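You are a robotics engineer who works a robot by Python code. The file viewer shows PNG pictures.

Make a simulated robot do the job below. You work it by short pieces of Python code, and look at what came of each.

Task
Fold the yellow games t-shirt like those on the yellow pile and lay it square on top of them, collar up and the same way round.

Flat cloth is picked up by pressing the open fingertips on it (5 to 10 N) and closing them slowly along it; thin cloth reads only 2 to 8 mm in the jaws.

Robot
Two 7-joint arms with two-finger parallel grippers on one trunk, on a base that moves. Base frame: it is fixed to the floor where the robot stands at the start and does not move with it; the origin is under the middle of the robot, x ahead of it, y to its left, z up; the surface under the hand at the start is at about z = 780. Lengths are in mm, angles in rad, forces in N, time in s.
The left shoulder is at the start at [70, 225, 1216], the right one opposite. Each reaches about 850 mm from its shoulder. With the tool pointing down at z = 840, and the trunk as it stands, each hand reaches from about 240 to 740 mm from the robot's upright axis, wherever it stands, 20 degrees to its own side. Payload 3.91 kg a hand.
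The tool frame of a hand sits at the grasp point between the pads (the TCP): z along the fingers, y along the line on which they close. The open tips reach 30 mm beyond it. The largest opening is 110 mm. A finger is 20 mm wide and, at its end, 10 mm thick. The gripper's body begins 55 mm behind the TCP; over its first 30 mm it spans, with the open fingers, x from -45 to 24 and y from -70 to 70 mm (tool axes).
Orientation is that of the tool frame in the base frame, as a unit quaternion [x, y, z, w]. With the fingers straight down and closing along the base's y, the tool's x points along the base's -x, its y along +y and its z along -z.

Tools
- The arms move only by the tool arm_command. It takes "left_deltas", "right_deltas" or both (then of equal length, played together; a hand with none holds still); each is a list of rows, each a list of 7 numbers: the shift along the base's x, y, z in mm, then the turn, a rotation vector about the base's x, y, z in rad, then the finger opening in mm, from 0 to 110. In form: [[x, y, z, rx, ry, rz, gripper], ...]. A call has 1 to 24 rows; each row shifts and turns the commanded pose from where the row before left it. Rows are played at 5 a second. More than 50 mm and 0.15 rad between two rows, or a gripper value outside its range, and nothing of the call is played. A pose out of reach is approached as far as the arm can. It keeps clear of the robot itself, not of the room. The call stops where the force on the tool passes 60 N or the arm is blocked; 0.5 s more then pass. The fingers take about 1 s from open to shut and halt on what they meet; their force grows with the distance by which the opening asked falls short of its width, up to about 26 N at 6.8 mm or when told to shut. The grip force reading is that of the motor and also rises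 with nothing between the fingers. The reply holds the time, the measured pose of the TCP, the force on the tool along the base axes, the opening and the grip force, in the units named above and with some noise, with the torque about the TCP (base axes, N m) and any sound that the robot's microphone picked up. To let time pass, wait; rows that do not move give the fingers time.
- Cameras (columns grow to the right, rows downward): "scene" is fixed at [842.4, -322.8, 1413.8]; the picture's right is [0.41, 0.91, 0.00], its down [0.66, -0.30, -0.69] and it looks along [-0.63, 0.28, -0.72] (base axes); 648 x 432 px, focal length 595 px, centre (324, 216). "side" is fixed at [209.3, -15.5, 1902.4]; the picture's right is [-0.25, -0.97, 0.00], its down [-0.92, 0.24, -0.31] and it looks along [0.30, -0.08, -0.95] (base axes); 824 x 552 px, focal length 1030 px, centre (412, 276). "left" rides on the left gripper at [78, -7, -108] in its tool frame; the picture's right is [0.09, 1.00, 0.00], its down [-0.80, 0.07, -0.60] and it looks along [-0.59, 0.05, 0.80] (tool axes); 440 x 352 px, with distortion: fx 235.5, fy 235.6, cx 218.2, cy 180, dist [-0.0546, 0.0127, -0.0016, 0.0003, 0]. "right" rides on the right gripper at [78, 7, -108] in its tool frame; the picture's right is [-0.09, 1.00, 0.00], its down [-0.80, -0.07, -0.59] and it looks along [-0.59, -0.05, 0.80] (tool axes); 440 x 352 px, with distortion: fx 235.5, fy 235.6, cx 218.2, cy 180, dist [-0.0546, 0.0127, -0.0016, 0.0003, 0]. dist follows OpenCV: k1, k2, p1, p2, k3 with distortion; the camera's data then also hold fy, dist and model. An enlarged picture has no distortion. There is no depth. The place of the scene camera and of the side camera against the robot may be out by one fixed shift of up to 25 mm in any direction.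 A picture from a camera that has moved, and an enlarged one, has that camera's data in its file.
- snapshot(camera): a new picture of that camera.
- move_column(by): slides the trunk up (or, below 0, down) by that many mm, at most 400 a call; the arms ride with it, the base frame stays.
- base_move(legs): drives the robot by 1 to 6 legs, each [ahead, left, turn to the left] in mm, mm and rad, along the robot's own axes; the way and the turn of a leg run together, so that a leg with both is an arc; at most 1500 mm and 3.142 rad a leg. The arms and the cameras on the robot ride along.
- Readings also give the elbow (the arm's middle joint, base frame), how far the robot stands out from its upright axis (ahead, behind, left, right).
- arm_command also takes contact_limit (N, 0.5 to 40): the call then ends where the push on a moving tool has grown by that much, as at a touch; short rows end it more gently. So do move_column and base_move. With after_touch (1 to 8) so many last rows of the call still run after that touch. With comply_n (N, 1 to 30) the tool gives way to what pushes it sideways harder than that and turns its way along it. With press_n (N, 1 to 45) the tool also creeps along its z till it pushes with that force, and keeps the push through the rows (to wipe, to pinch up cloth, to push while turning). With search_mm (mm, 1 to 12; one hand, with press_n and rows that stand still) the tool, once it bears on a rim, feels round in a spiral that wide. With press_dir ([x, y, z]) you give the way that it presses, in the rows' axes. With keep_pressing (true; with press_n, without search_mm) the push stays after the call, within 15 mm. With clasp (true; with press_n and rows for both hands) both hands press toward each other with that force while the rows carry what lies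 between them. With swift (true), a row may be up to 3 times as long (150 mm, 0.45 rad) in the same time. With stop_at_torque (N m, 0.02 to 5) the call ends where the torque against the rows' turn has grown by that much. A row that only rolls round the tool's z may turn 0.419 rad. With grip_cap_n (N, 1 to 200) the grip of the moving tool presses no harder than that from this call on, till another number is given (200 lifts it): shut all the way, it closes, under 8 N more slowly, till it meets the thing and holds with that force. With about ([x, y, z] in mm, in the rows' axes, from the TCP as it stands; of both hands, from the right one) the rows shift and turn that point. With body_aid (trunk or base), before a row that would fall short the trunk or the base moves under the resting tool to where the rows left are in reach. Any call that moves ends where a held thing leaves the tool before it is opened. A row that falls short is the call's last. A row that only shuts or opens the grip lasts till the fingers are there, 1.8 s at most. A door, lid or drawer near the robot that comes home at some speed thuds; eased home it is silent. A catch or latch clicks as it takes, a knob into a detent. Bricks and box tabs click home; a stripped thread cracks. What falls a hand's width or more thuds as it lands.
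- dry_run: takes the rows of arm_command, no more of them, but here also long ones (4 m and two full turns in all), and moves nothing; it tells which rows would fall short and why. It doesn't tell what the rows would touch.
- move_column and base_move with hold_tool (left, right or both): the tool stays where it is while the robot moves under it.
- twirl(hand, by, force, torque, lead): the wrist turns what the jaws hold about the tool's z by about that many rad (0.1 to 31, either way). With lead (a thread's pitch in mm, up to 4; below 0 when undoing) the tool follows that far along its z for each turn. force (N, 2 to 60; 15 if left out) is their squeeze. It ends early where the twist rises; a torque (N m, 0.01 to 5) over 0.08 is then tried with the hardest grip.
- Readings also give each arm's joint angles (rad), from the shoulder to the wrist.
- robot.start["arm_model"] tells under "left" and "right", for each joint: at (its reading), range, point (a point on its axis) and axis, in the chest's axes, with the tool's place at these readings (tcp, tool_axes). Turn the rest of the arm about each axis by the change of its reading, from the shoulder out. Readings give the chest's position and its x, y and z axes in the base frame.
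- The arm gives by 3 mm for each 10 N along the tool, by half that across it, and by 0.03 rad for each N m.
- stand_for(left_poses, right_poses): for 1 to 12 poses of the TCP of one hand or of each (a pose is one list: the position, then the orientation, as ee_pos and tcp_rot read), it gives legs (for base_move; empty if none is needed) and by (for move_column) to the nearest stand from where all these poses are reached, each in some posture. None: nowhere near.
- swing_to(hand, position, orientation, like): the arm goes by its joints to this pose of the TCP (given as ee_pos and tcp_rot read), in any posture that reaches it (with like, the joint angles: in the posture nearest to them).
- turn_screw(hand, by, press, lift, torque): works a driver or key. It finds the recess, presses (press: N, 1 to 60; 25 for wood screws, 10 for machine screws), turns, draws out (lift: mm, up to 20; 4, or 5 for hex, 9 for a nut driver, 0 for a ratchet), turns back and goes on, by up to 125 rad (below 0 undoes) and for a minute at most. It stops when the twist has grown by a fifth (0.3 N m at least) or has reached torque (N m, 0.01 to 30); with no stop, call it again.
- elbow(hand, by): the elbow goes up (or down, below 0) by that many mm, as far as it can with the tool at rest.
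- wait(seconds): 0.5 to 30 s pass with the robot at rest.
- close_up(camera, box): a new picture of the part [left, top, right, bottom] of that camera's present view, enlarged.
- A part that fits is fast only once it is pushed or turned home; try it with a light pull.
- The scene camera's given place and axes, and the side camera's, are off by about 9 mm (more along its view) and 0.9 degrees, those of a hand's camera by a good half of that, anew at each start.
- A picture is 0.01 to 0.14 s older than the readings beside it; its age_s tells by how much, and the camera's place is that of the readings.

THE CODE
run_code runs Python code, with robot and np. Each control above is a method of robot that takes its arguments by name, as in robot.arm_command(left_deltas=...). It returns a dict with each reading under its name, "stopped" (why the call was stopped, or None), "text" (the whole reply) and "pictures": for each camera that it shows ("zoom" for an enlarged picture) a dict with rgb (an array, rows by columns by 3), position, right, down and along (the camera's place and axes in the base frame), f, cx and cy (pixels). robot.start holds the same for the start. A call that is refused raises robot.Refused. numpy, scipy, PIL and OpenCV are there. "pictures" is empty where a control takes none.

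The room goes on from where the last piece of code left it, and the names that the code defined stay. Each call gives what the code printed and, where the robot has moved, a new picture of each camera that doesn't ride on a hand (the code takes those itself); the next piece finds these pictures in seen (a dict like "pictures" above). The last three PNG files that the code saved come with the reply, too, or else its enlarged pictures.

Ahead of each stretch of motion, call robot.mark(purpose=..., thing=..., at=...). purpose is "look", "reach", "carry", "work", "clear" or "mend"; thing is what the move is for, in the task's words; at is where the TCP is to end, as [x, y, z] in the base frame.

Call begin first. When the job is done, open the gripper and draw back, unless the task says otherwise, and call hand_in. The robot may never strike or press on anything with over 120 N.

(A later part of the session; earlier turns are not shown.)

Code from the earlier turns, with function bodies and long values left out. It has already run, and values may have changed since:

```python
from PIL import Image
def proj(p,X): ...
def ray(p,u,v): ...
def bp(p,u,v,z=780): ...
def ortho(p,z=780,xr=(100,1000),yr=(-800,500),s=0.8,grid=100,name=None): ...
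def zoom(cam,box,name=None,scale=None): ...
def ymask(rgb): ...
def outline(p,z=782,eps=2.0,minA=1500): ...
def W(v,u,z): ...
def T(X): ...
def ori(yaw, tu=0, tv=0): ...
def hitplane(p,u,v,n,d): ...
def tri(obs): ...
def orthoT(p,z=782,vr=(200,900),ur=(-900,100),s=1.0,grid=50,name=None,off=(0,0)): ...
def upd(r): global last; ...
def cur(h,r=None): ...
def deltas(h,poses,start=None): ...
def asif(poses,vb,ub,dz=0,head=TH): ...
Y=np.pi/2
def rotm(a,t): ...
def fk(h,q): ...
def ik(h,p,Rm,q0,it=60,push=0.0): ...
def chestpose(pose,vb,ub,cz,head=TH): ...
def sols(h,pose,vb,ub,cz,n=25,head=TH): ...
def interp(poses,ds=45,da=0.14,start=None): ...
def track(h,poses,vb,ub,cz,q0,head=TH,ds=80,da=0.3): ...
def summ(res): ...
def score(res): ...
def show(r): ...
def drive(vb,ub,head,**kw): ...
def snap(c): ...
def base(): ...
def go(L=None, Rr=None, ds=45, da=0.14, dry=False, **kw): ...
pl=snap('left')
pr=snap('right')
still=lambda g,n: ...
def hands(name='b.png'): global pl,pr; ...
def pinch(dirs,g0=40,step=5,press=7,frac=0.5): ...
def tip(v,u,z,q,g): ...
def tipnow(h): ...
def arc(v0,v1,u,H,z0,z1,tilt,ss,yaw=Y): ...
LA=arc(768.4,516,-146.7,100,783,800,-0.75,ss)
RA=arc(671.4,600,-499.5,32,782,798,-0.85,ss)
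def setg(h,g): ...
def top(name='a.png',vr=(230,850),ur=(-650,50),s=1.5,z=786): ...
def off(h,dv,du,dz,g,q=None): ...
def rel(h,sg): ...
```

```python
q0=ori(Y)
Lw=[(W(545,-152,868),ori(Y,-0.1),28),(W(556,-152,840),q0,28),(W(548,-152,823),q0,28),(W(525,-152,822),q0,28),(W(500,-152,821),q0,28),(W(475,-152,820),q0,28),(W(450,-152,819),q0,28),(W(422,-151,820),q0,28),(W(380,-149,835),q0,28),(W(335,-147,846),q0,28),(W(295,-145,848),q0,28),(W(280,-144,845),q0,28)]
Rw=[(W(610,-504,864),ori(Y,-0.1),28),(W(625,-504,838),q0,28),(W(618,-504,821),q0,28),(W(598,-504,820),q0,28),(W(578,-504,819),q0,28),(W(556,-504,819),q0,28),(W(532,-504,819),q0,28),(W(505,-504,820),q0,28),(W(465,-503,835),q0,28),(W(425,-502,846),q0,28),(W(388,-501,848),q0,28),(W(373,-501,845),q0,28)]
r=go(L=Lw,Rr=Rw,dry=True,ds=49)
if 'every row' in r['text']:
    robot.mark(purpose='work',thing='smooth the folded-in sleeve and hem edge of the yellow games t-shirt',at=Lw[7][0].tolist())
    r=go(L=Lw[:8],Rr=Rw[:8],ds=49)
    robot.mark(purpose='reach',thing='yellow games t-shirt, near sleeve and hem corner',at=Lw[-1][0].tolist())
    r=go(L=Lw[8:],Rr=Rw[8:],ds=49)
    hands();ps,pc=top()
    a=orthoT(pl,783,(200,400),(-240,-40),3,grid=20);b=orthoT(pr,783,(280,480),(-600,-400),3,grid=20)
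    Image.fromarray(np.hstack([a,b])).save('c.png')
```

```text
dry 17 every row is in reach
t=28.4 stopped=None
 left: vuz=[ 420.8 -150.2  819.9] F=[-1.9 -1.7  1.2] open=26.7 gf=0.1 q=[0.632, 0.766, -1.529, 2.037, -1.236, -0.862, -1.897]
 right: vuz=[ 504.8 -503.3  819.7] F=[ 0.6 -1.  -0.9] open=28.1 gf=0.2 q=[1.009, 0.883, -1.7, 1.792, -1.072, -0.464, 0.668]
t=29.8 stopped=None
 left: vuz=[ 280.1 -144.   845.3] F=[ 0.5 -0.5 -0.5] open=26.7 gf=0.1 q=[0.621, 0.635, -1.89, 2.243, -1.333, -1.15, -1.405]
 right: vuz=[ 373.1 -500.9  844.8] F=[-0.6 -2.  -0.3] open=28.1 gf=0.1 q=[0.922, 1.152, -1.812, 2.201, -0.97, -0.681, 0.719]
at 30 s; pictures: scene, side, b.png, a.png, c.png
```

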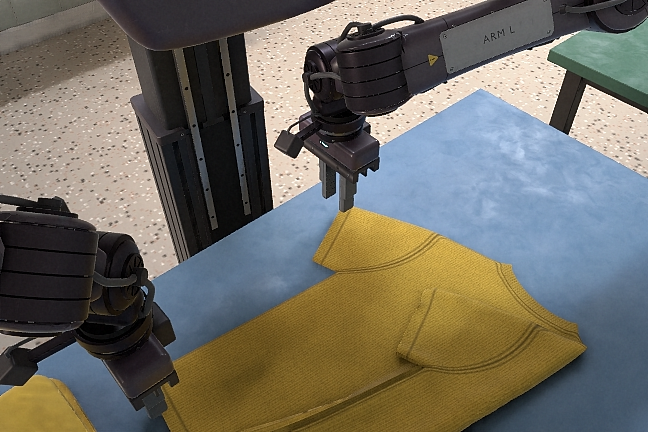

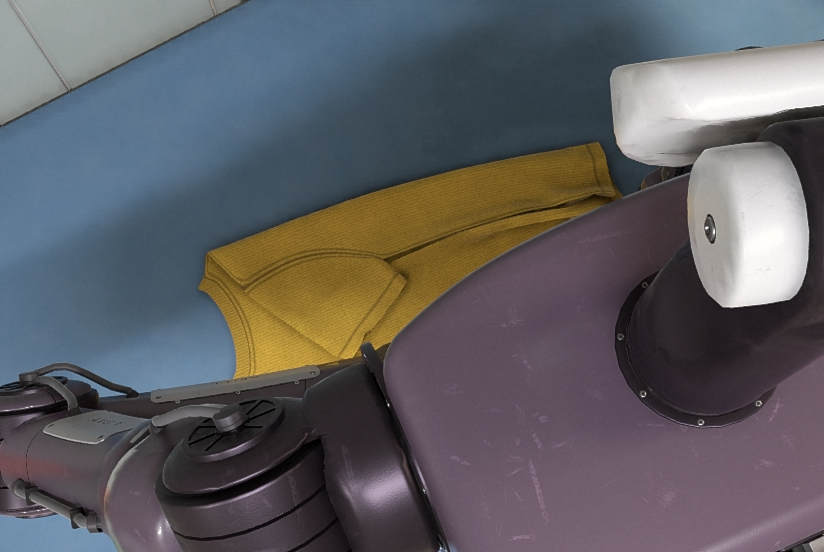

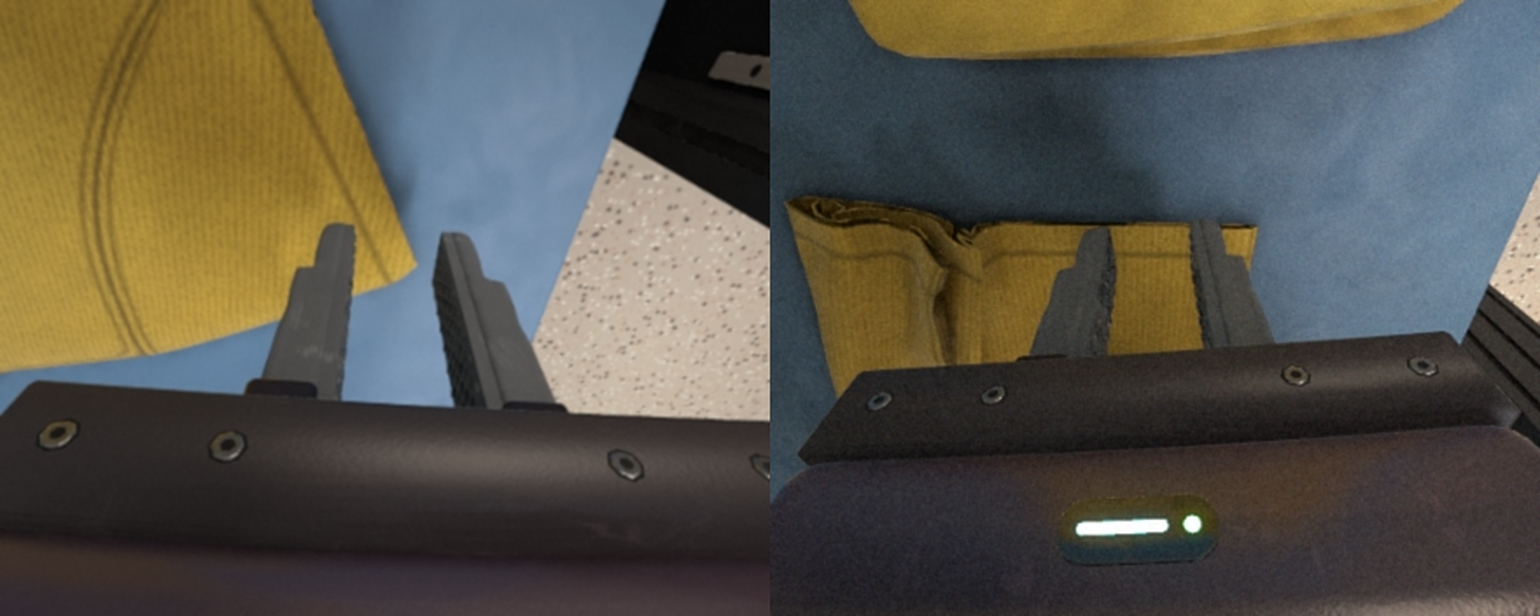

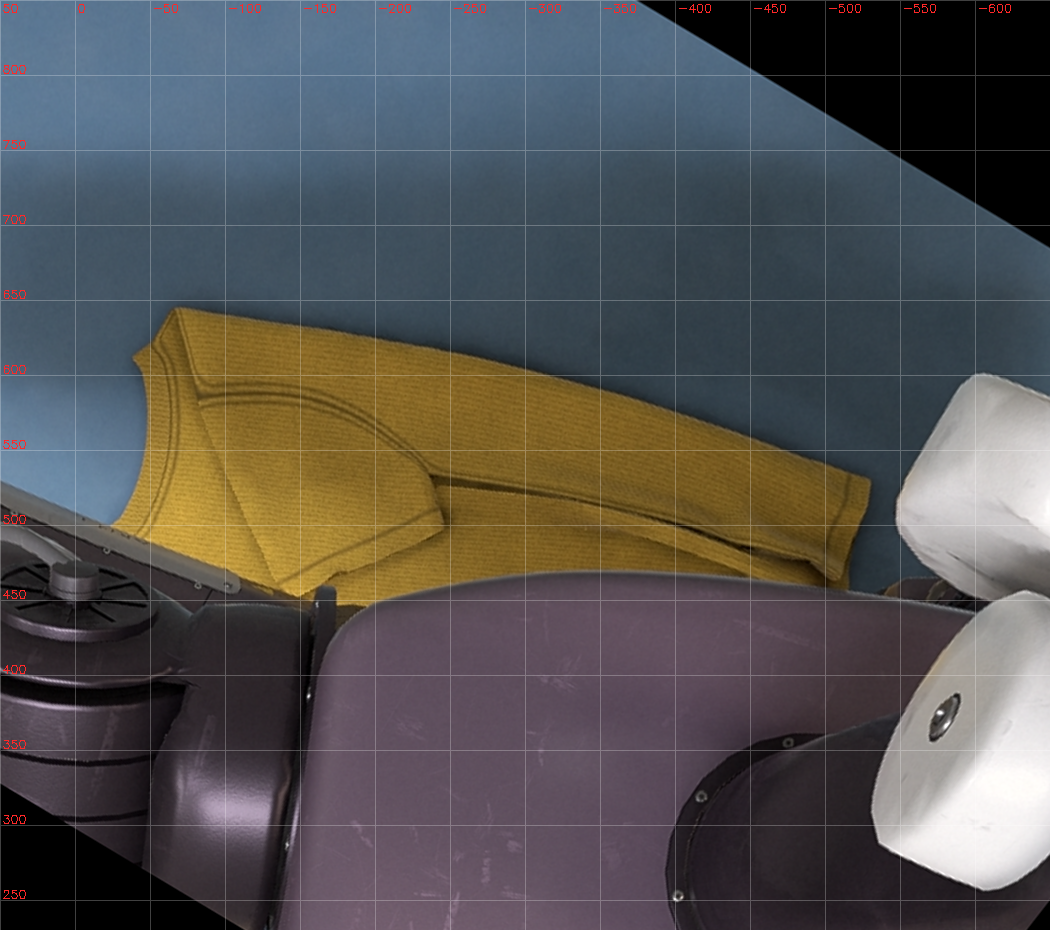

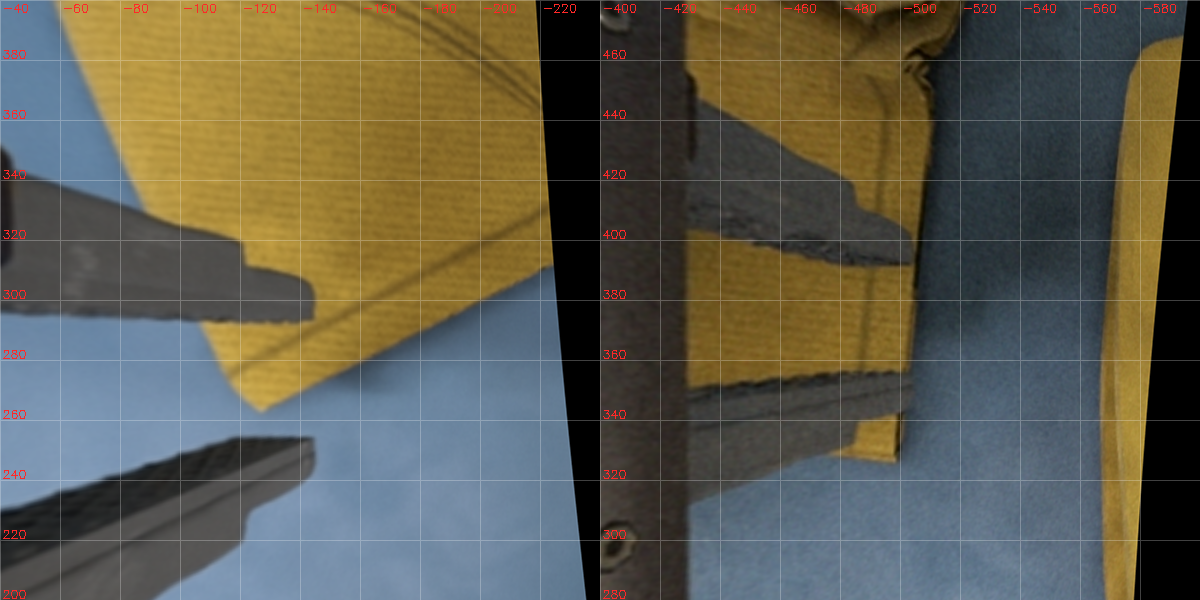

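```python
a=zoom('right',[0,90,170,220],'a.png',2.5)
b=zoom('side',[380,120,640,290],'b.png',1.4)
c=orthoT(pc,785,(230,700),(-600,50),1.7,name='c.png')
```

```text
at 30 s; pictures: a.png, b.png, c.png
```

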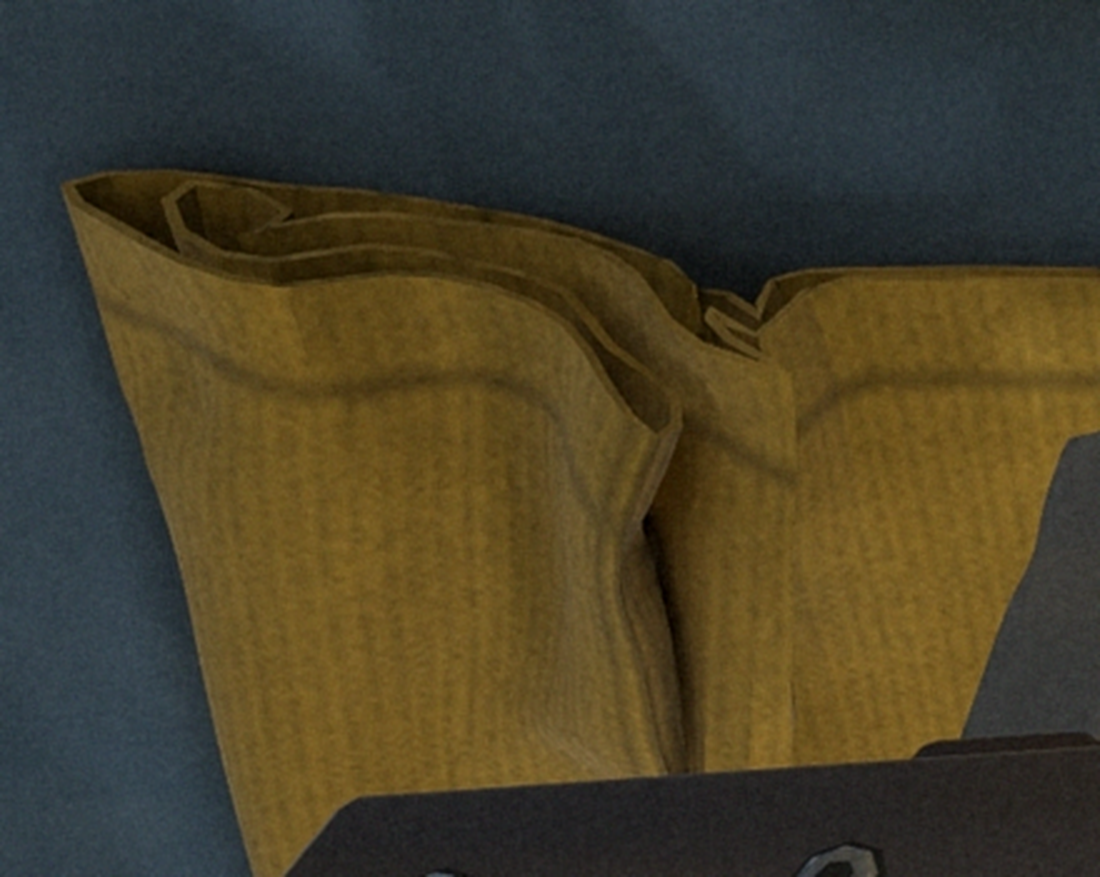

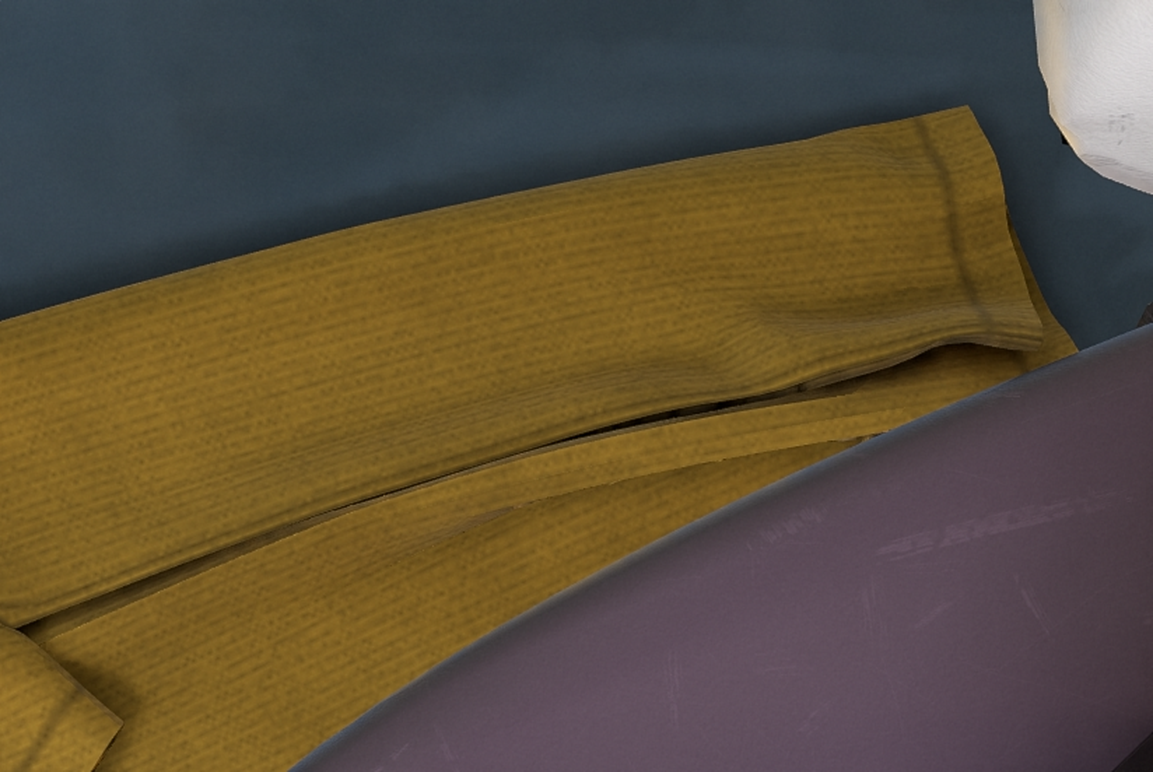

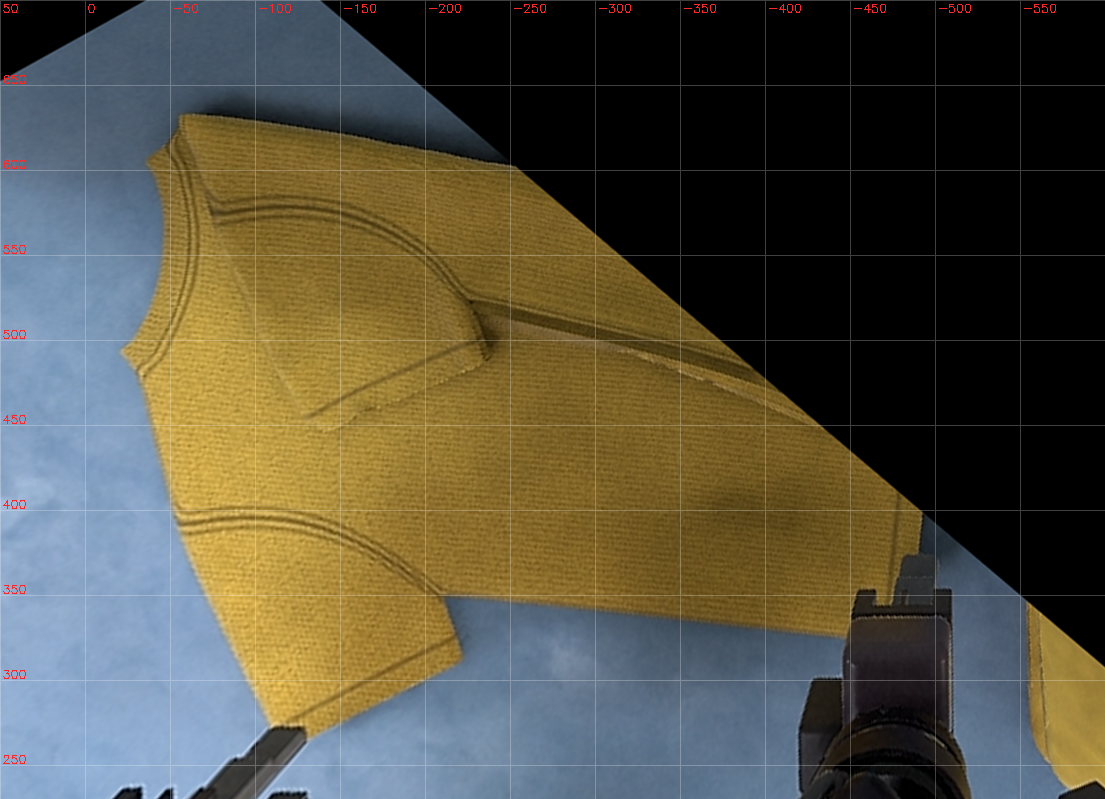

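```python
qR1=ori(Y-0.09)
for tv in (-0.15,-0.3):
    ql=ori(Y-0.09,0,tv)
    Lw=[tip(380,-260,850,ori(Y-0.04,0,tv/2),15),tip(500,-470,835,ql,0),tip(515,-492,812,ql,0),tip(515,-492,786,ql,0),tip(600,-497,786,ql,0),tip(600,-490,830,ql,0),(W(290,-128,845),qR1,28),(W(290,-128,812),qR1,28)]
    Rw=[(W(355,-488,838),qR1,28),(W(346,-481,828),qR1,28),(W(346,-481,820),qR1,28)]+[(W(346,-481,812),qR1,28)]*5
    print(tv,robot.dry_run(left_deltas=deltas('left',Lw),right_deltas=deltas('right',Rw))['text'])
```

```text
-0.15 left hand would fall short: row 4, 5, 6 (row 4: the arm would meet the robot's body; short by 21.0 mm and 0.0 rad; another posture of the arm reaches the last pose; with body_aid the robot looks for a place from which the rows are in reach)
-0.3 every row is in reach
at 30 s; pictures: scene, side
```

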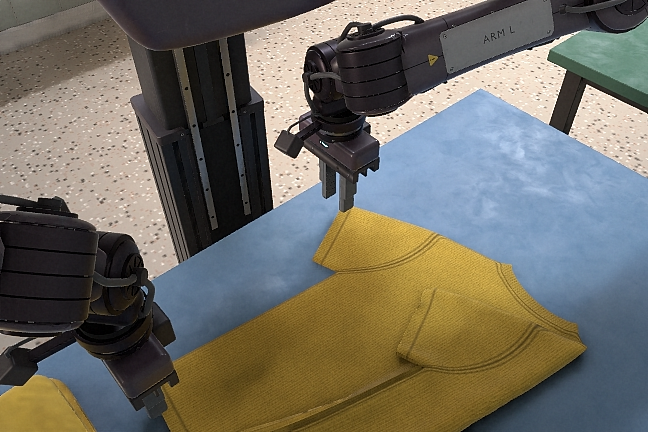

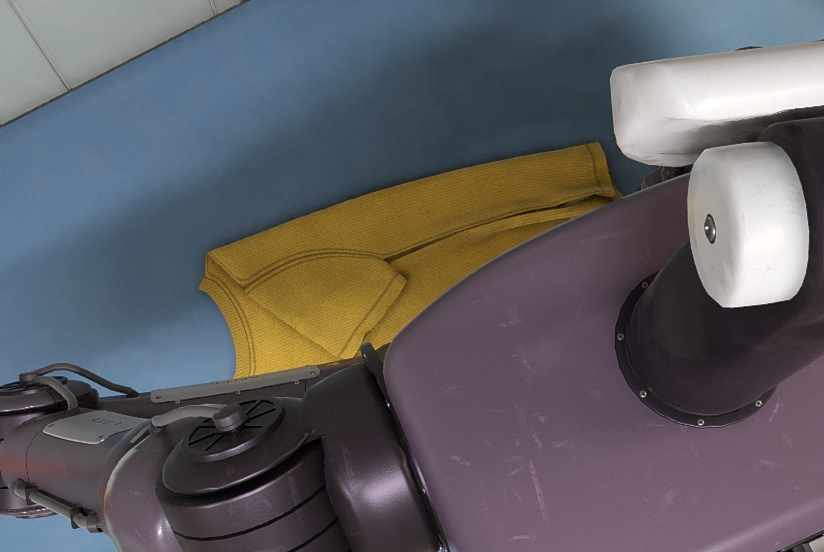

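```python
ql=ori(Y-0.09,0,-0.32)
Lw=[tip(380,-260,845,ori(Y-0.04,0,-0.16),15),tip(495,-465,835,ql,0),tip(513,-495,815,ql,0),tip(515,-498,798,ql,0)]
Rw=[(W(355,-488,838),qR1,28),(W(346,-481,828),qR1,28),(W(346,-481,821),qR1,28),(W(346,-481,817),qR1,28)]
robot.mark(purpose='mend',thing='pull the pleat out of the hem of the yellow games t-shirt',at=Lw[-1][0].tolist())
r=go(L=Lw,Rr=Rw)
r=upd(robot.arm_command(left_deltas=still(0,6),right_deltas=still(28,6),press_n=6,press_dir=[0,0,-1]));show(r)
print(tipnow('left'),tipnow('right'))
hands()
```

```text
t=33.4 stopped=None
 left: vuz=[ 514.2 -488.3  825.4] F=[-1.1 -0.6  1. ] open=0.0 gf=20.2 q=[0.988, -0.138, -1.714, 1.133, -0.916, -0.412, -1.998]
 right: vuz=[ 345.3 -482.2  817.3] F=[-1.1 -2.9  0.4] open=28.1 gf=0.1 q=[0.817, 1.105, -1.857, 2.171, -0.822, -0.777, 0.744]
t=34.8 stopped=None
 left: vuz=[ 514.5 -488.6  820.2] F=[-1.  -0.9  2.8] open=0.0 gf=20.5 q=[0.981, -0.143, -1.723, 1.114, -0.902, -0.407, -2.011]
 right: vuz=[ 345.2 -481.5  812.3] F=[-0.2 -3.   5.9] open=28.1 gf=0.1 q=[0.806, 1.098, -1.861, 2.155, -0.799, -0.78, 0.728]
[ 514.55 -497.94  791.69] [ 345.3 -481.3  782.3]
at 35 s; pictures: scene, side, b.png
```

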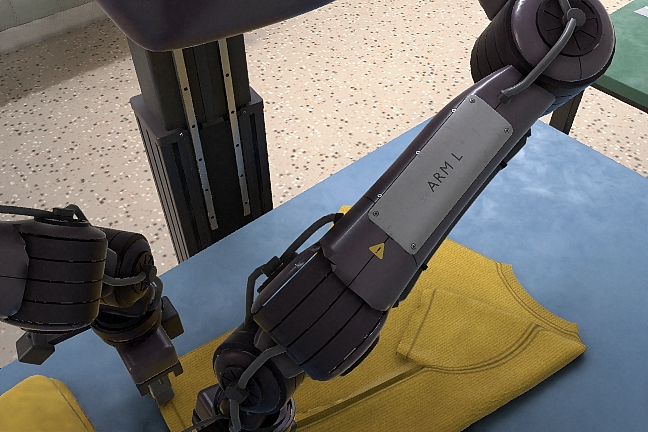

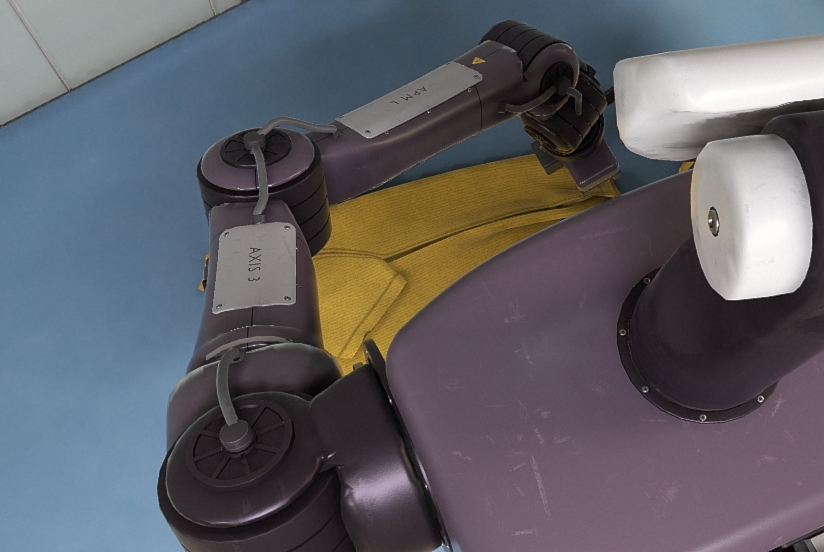

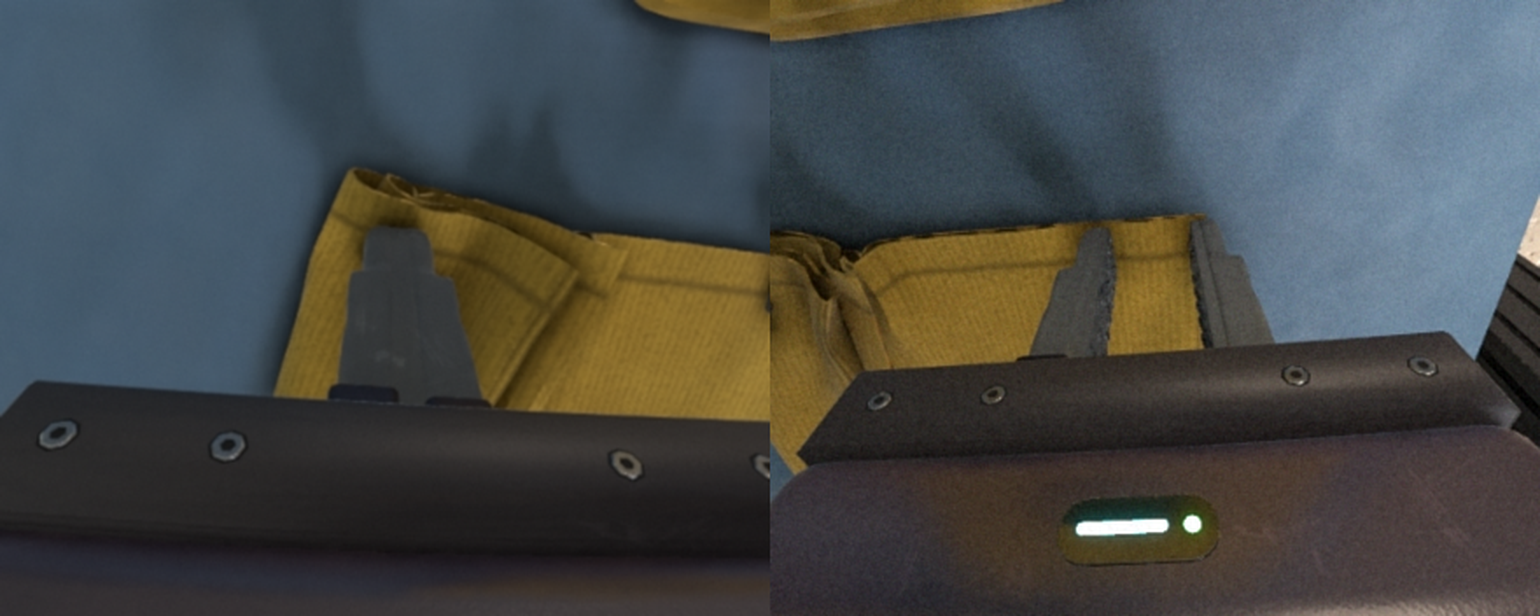

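```python
d=W(7.2,0.3,0).round(2).tolist()
robot.mark(purpose='mend',thing='pull the pleat out of the hem of the yellow games t-shirt',at=off('left',78,3,0,0)[0].tolist())
r=upd(robot.arm_command(left_deltas=still(0,2)+[d+[0,0,0,0]]*7,right_deltas=still(28,9),press_n=5,press_dir=[0,0,-1]));show(r)
print(tipnow('left'),tipnow('right'))
hands()
```

```text
t=37.0 stopped=None
 left: vuz=[ 564.1 -486.8  816.8] F=[-4.5 -2.5  4.1] open=0.0 gf=20.1 q=[1.019, -0.173, -1.716, 0.948, -0.89, -0.286, -2.107]
 right: vuz=[ 345.1 -481.5  812.3] F=[-0.4 -3.   5.5] open=28.1 gf=0.1 q=[0.806, 1.098, -1.861, 2.155, -0.799, -0.78, 0.728]
[ 564.07 -496.15  788.3 ] [ 345.2  -481.28  782.3 ]
at 37 s; pictures: scene, side, b.png
```

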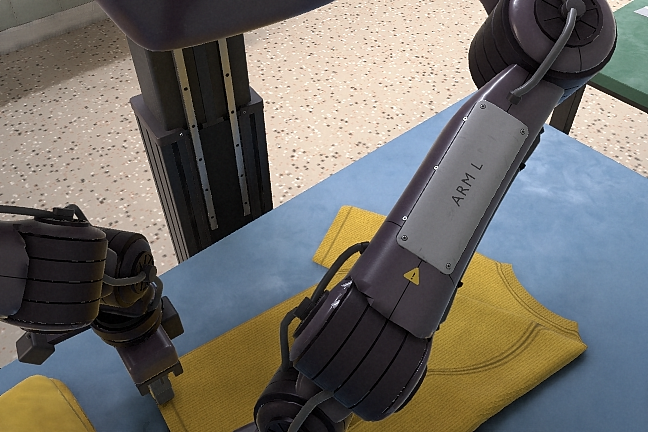

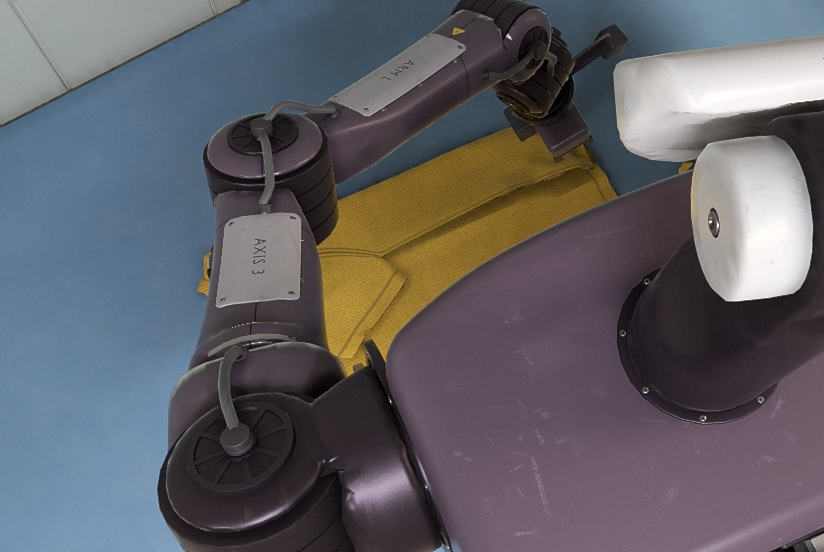

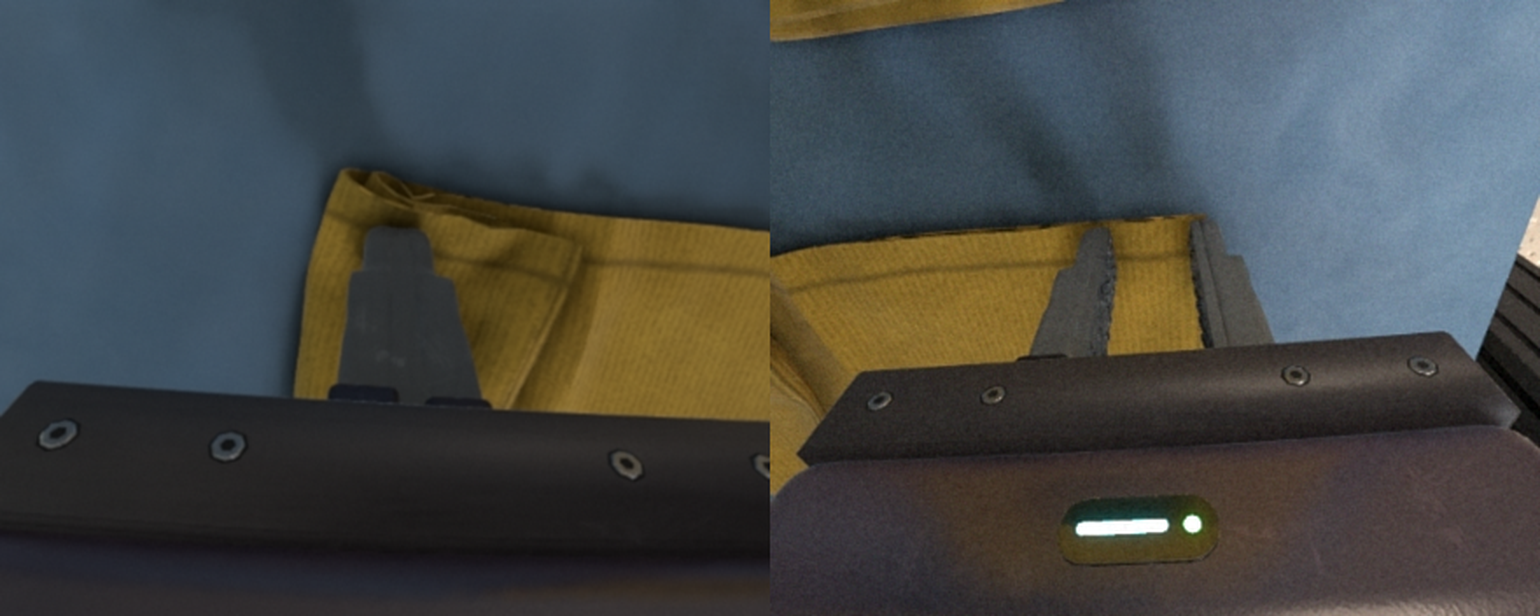

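```python
a=zoom('left',[160,70,380,230],'a.png',2.5)
b=zoom('side',[480,100,640,220],'b.png',1.2)
c=orthoT(pl,786,(400,650),(-580,-400),4,grid=20,name='c.png')
```

```text
at 37 s; pictures: a.png, b.png, c.png
```

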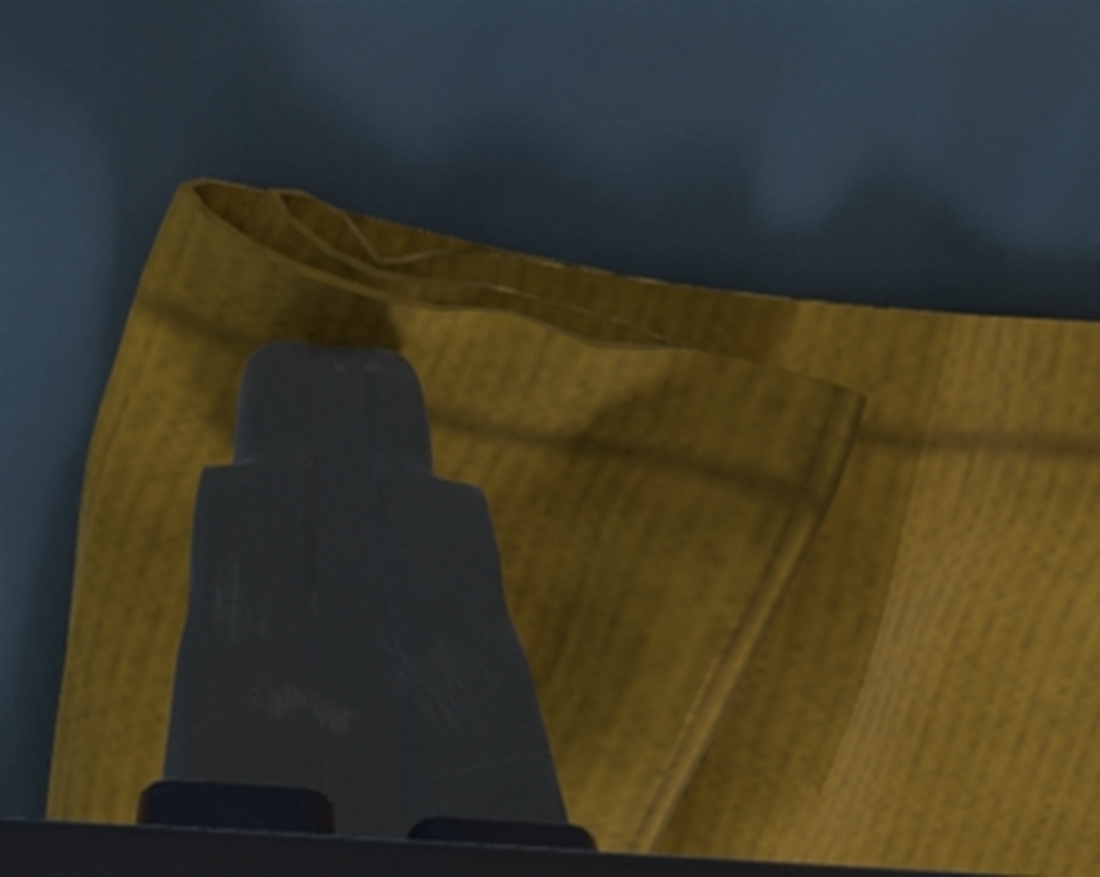

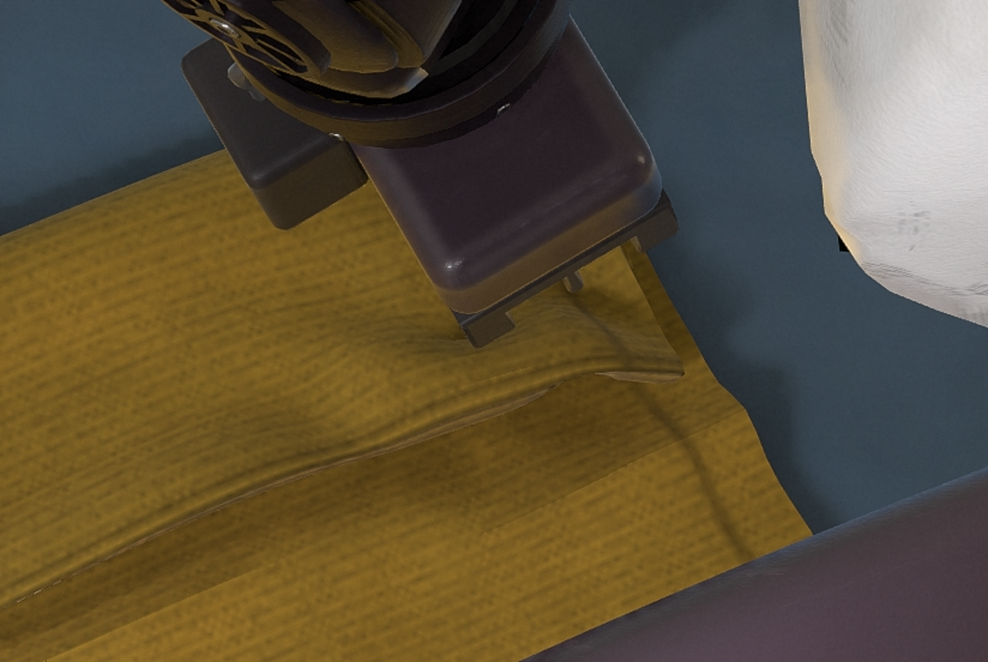

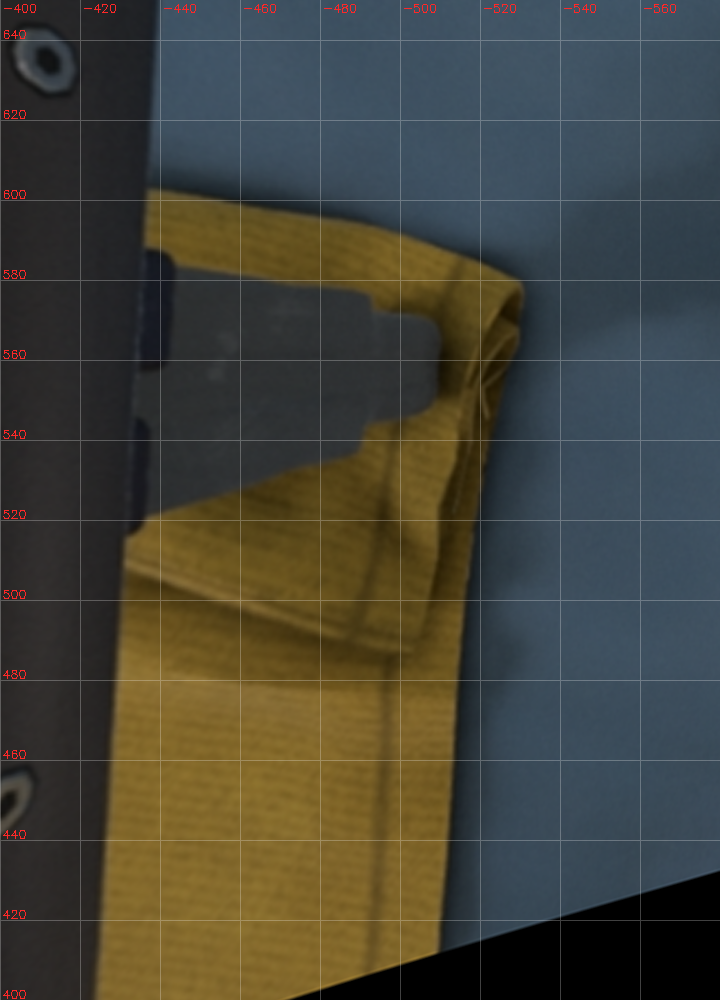

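```python
d=W(5,0.2,0).round(2).tolist()
r=upd(robot.arm_command(left_deltas=[d+[0,0,0,0]]*4,right_deltas=still(28,4),press_n=5,press_dir=[0,0,-1]));show(r)
print(tipnow('left'),tipnow('right'))
hands()
b=zoom('side',[460,80,640,220],'a.png',1.2)
c=orthoT(pl,786,(400,650),(-580,-400),4,grid=20,name='c.png')
```

```text
t=38.3 stopped=None
 left: vuz=[ 583.7 -486.   816.7] F=[-4.8 -1.5  5.1] open=0.0 gf=20.6 q=[1.035, -0.194, -1.714, 0.866, -0.892, -0.232, -2.147]
 right: vuz=[ 345.2 -481.5  812.3] F=[ 0.  -2.8  5.2] open=28.1 gf=0.1 q=[0.806, 1.098, -1.861, 2.155, -0.799, -0.78, 0.728]
[ 583.58 -495.37  788.19] [ 345.33 -481.35  782.3 ]
at 38 s; pictures: scene, side, b.png, a.png, c.png
```

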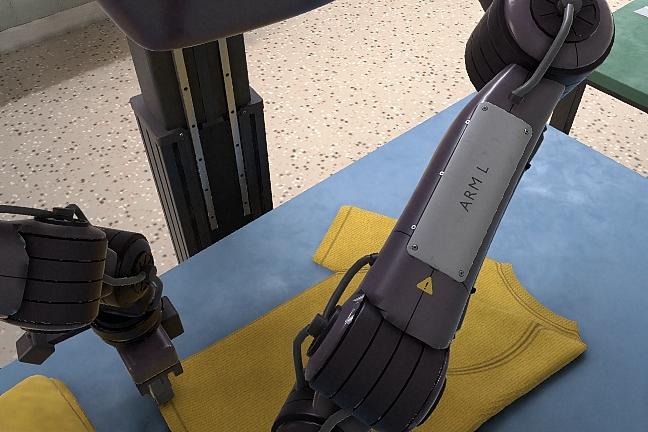

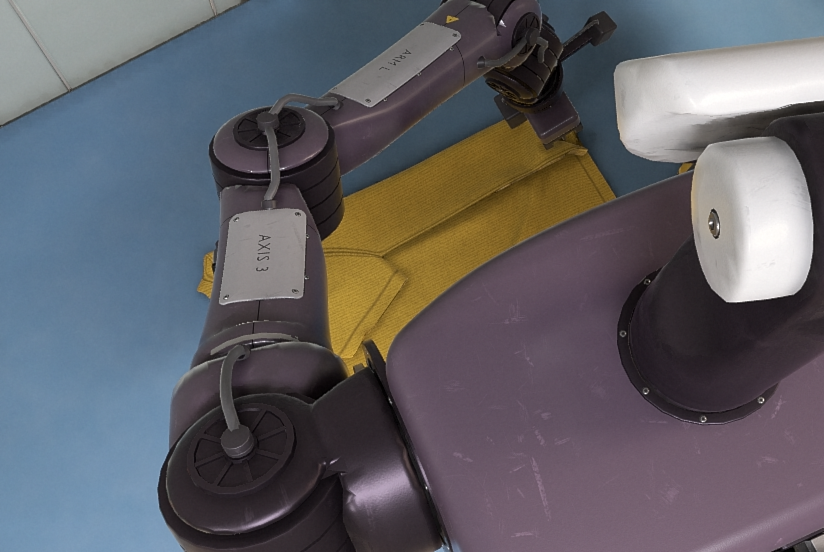

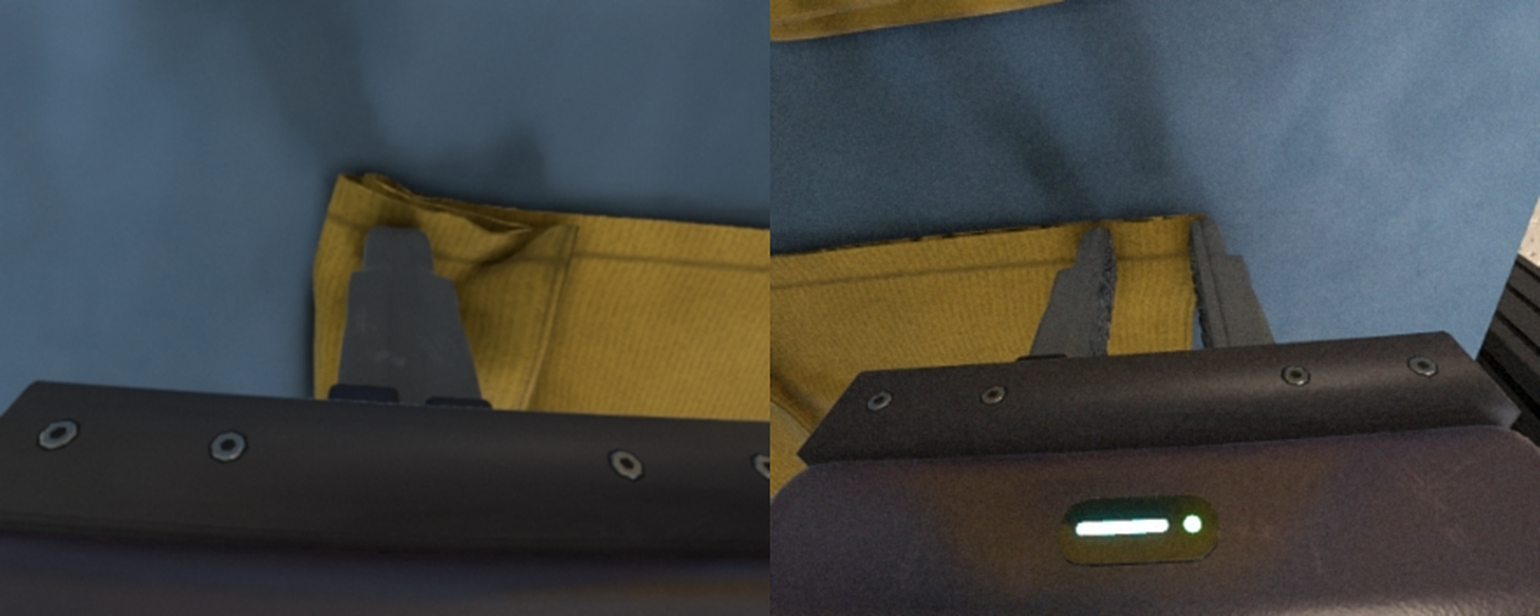

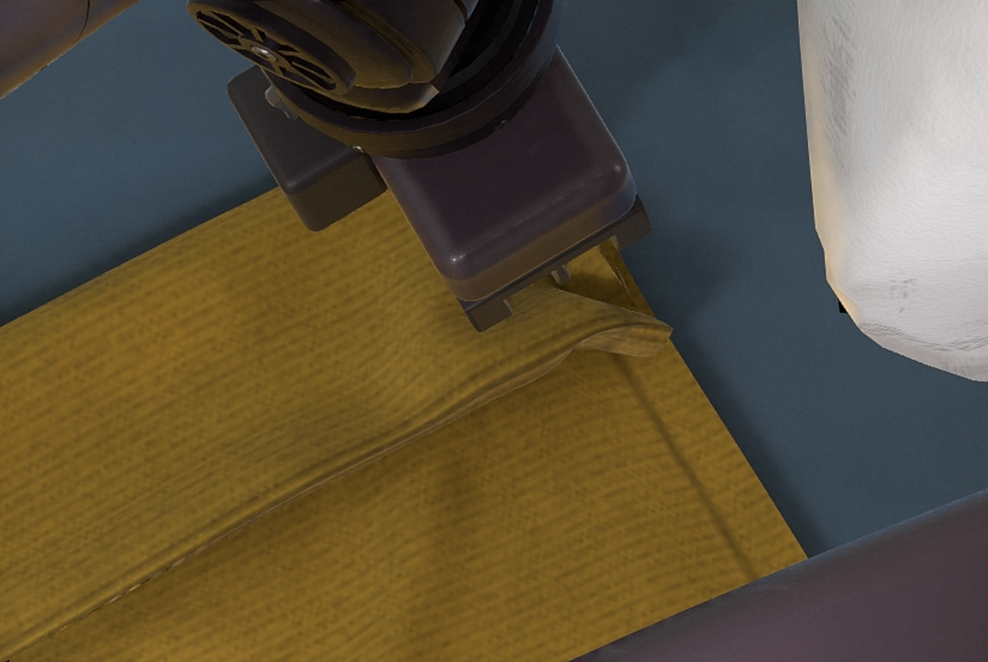

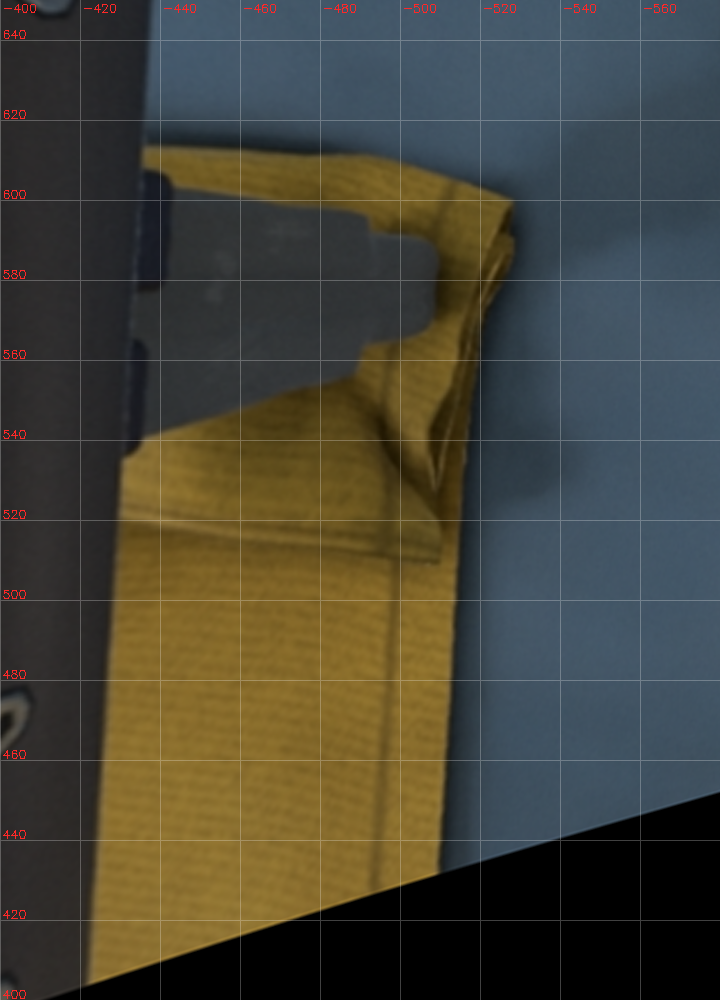

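```python
setg('left',0)
Lw=[off('left',0,2,20,0),tip(560,-465,845,ql,6),tip(400,-270,850,ori(Y-0.09,0,-0.15),20),(W(290,-135,850),qR1,28),(W(284,-128,838),qR1,28)]
robot.mark(purpose='reach',thing='yellow games t-shirt, near sleeve',at=Lw[-1][0].tolist())
r=go(L=Lw)
hands();ps,pc=top()
a=orthoT(pl,783,(200,400),(-240,-40),3,grid=20);b=orthoT(pr,783,(280,480),(-600,-400),3,grid=20)
c=orthoT(pc,785,(230,700),(-600,50),1200/650)
Image.fromarray(np.vstack([np.hstack([a,b]),c[:,:1200]])).save('b.png')
```

```text
t=42.2 stopped=None
 left: vuz=[ 285.1 -127.6  836.6] F=[ 0.  -0.3 -1.2] open=28.4 gf=0.0 q=[0.878, 0.618, -2.182, 2.26, -1.035, -1.073, -1.576]
 right: vuz=[ 345.1 -481.3  812.3] F=[-0.6 -3.1  5.1] open=28.1 gf=0.1 q=[0.806, 1.1, -1.861, 2.154, -0.799, -0.777, 0.724]
at 42 s; pictures: scene, side, a.png, b.png
```

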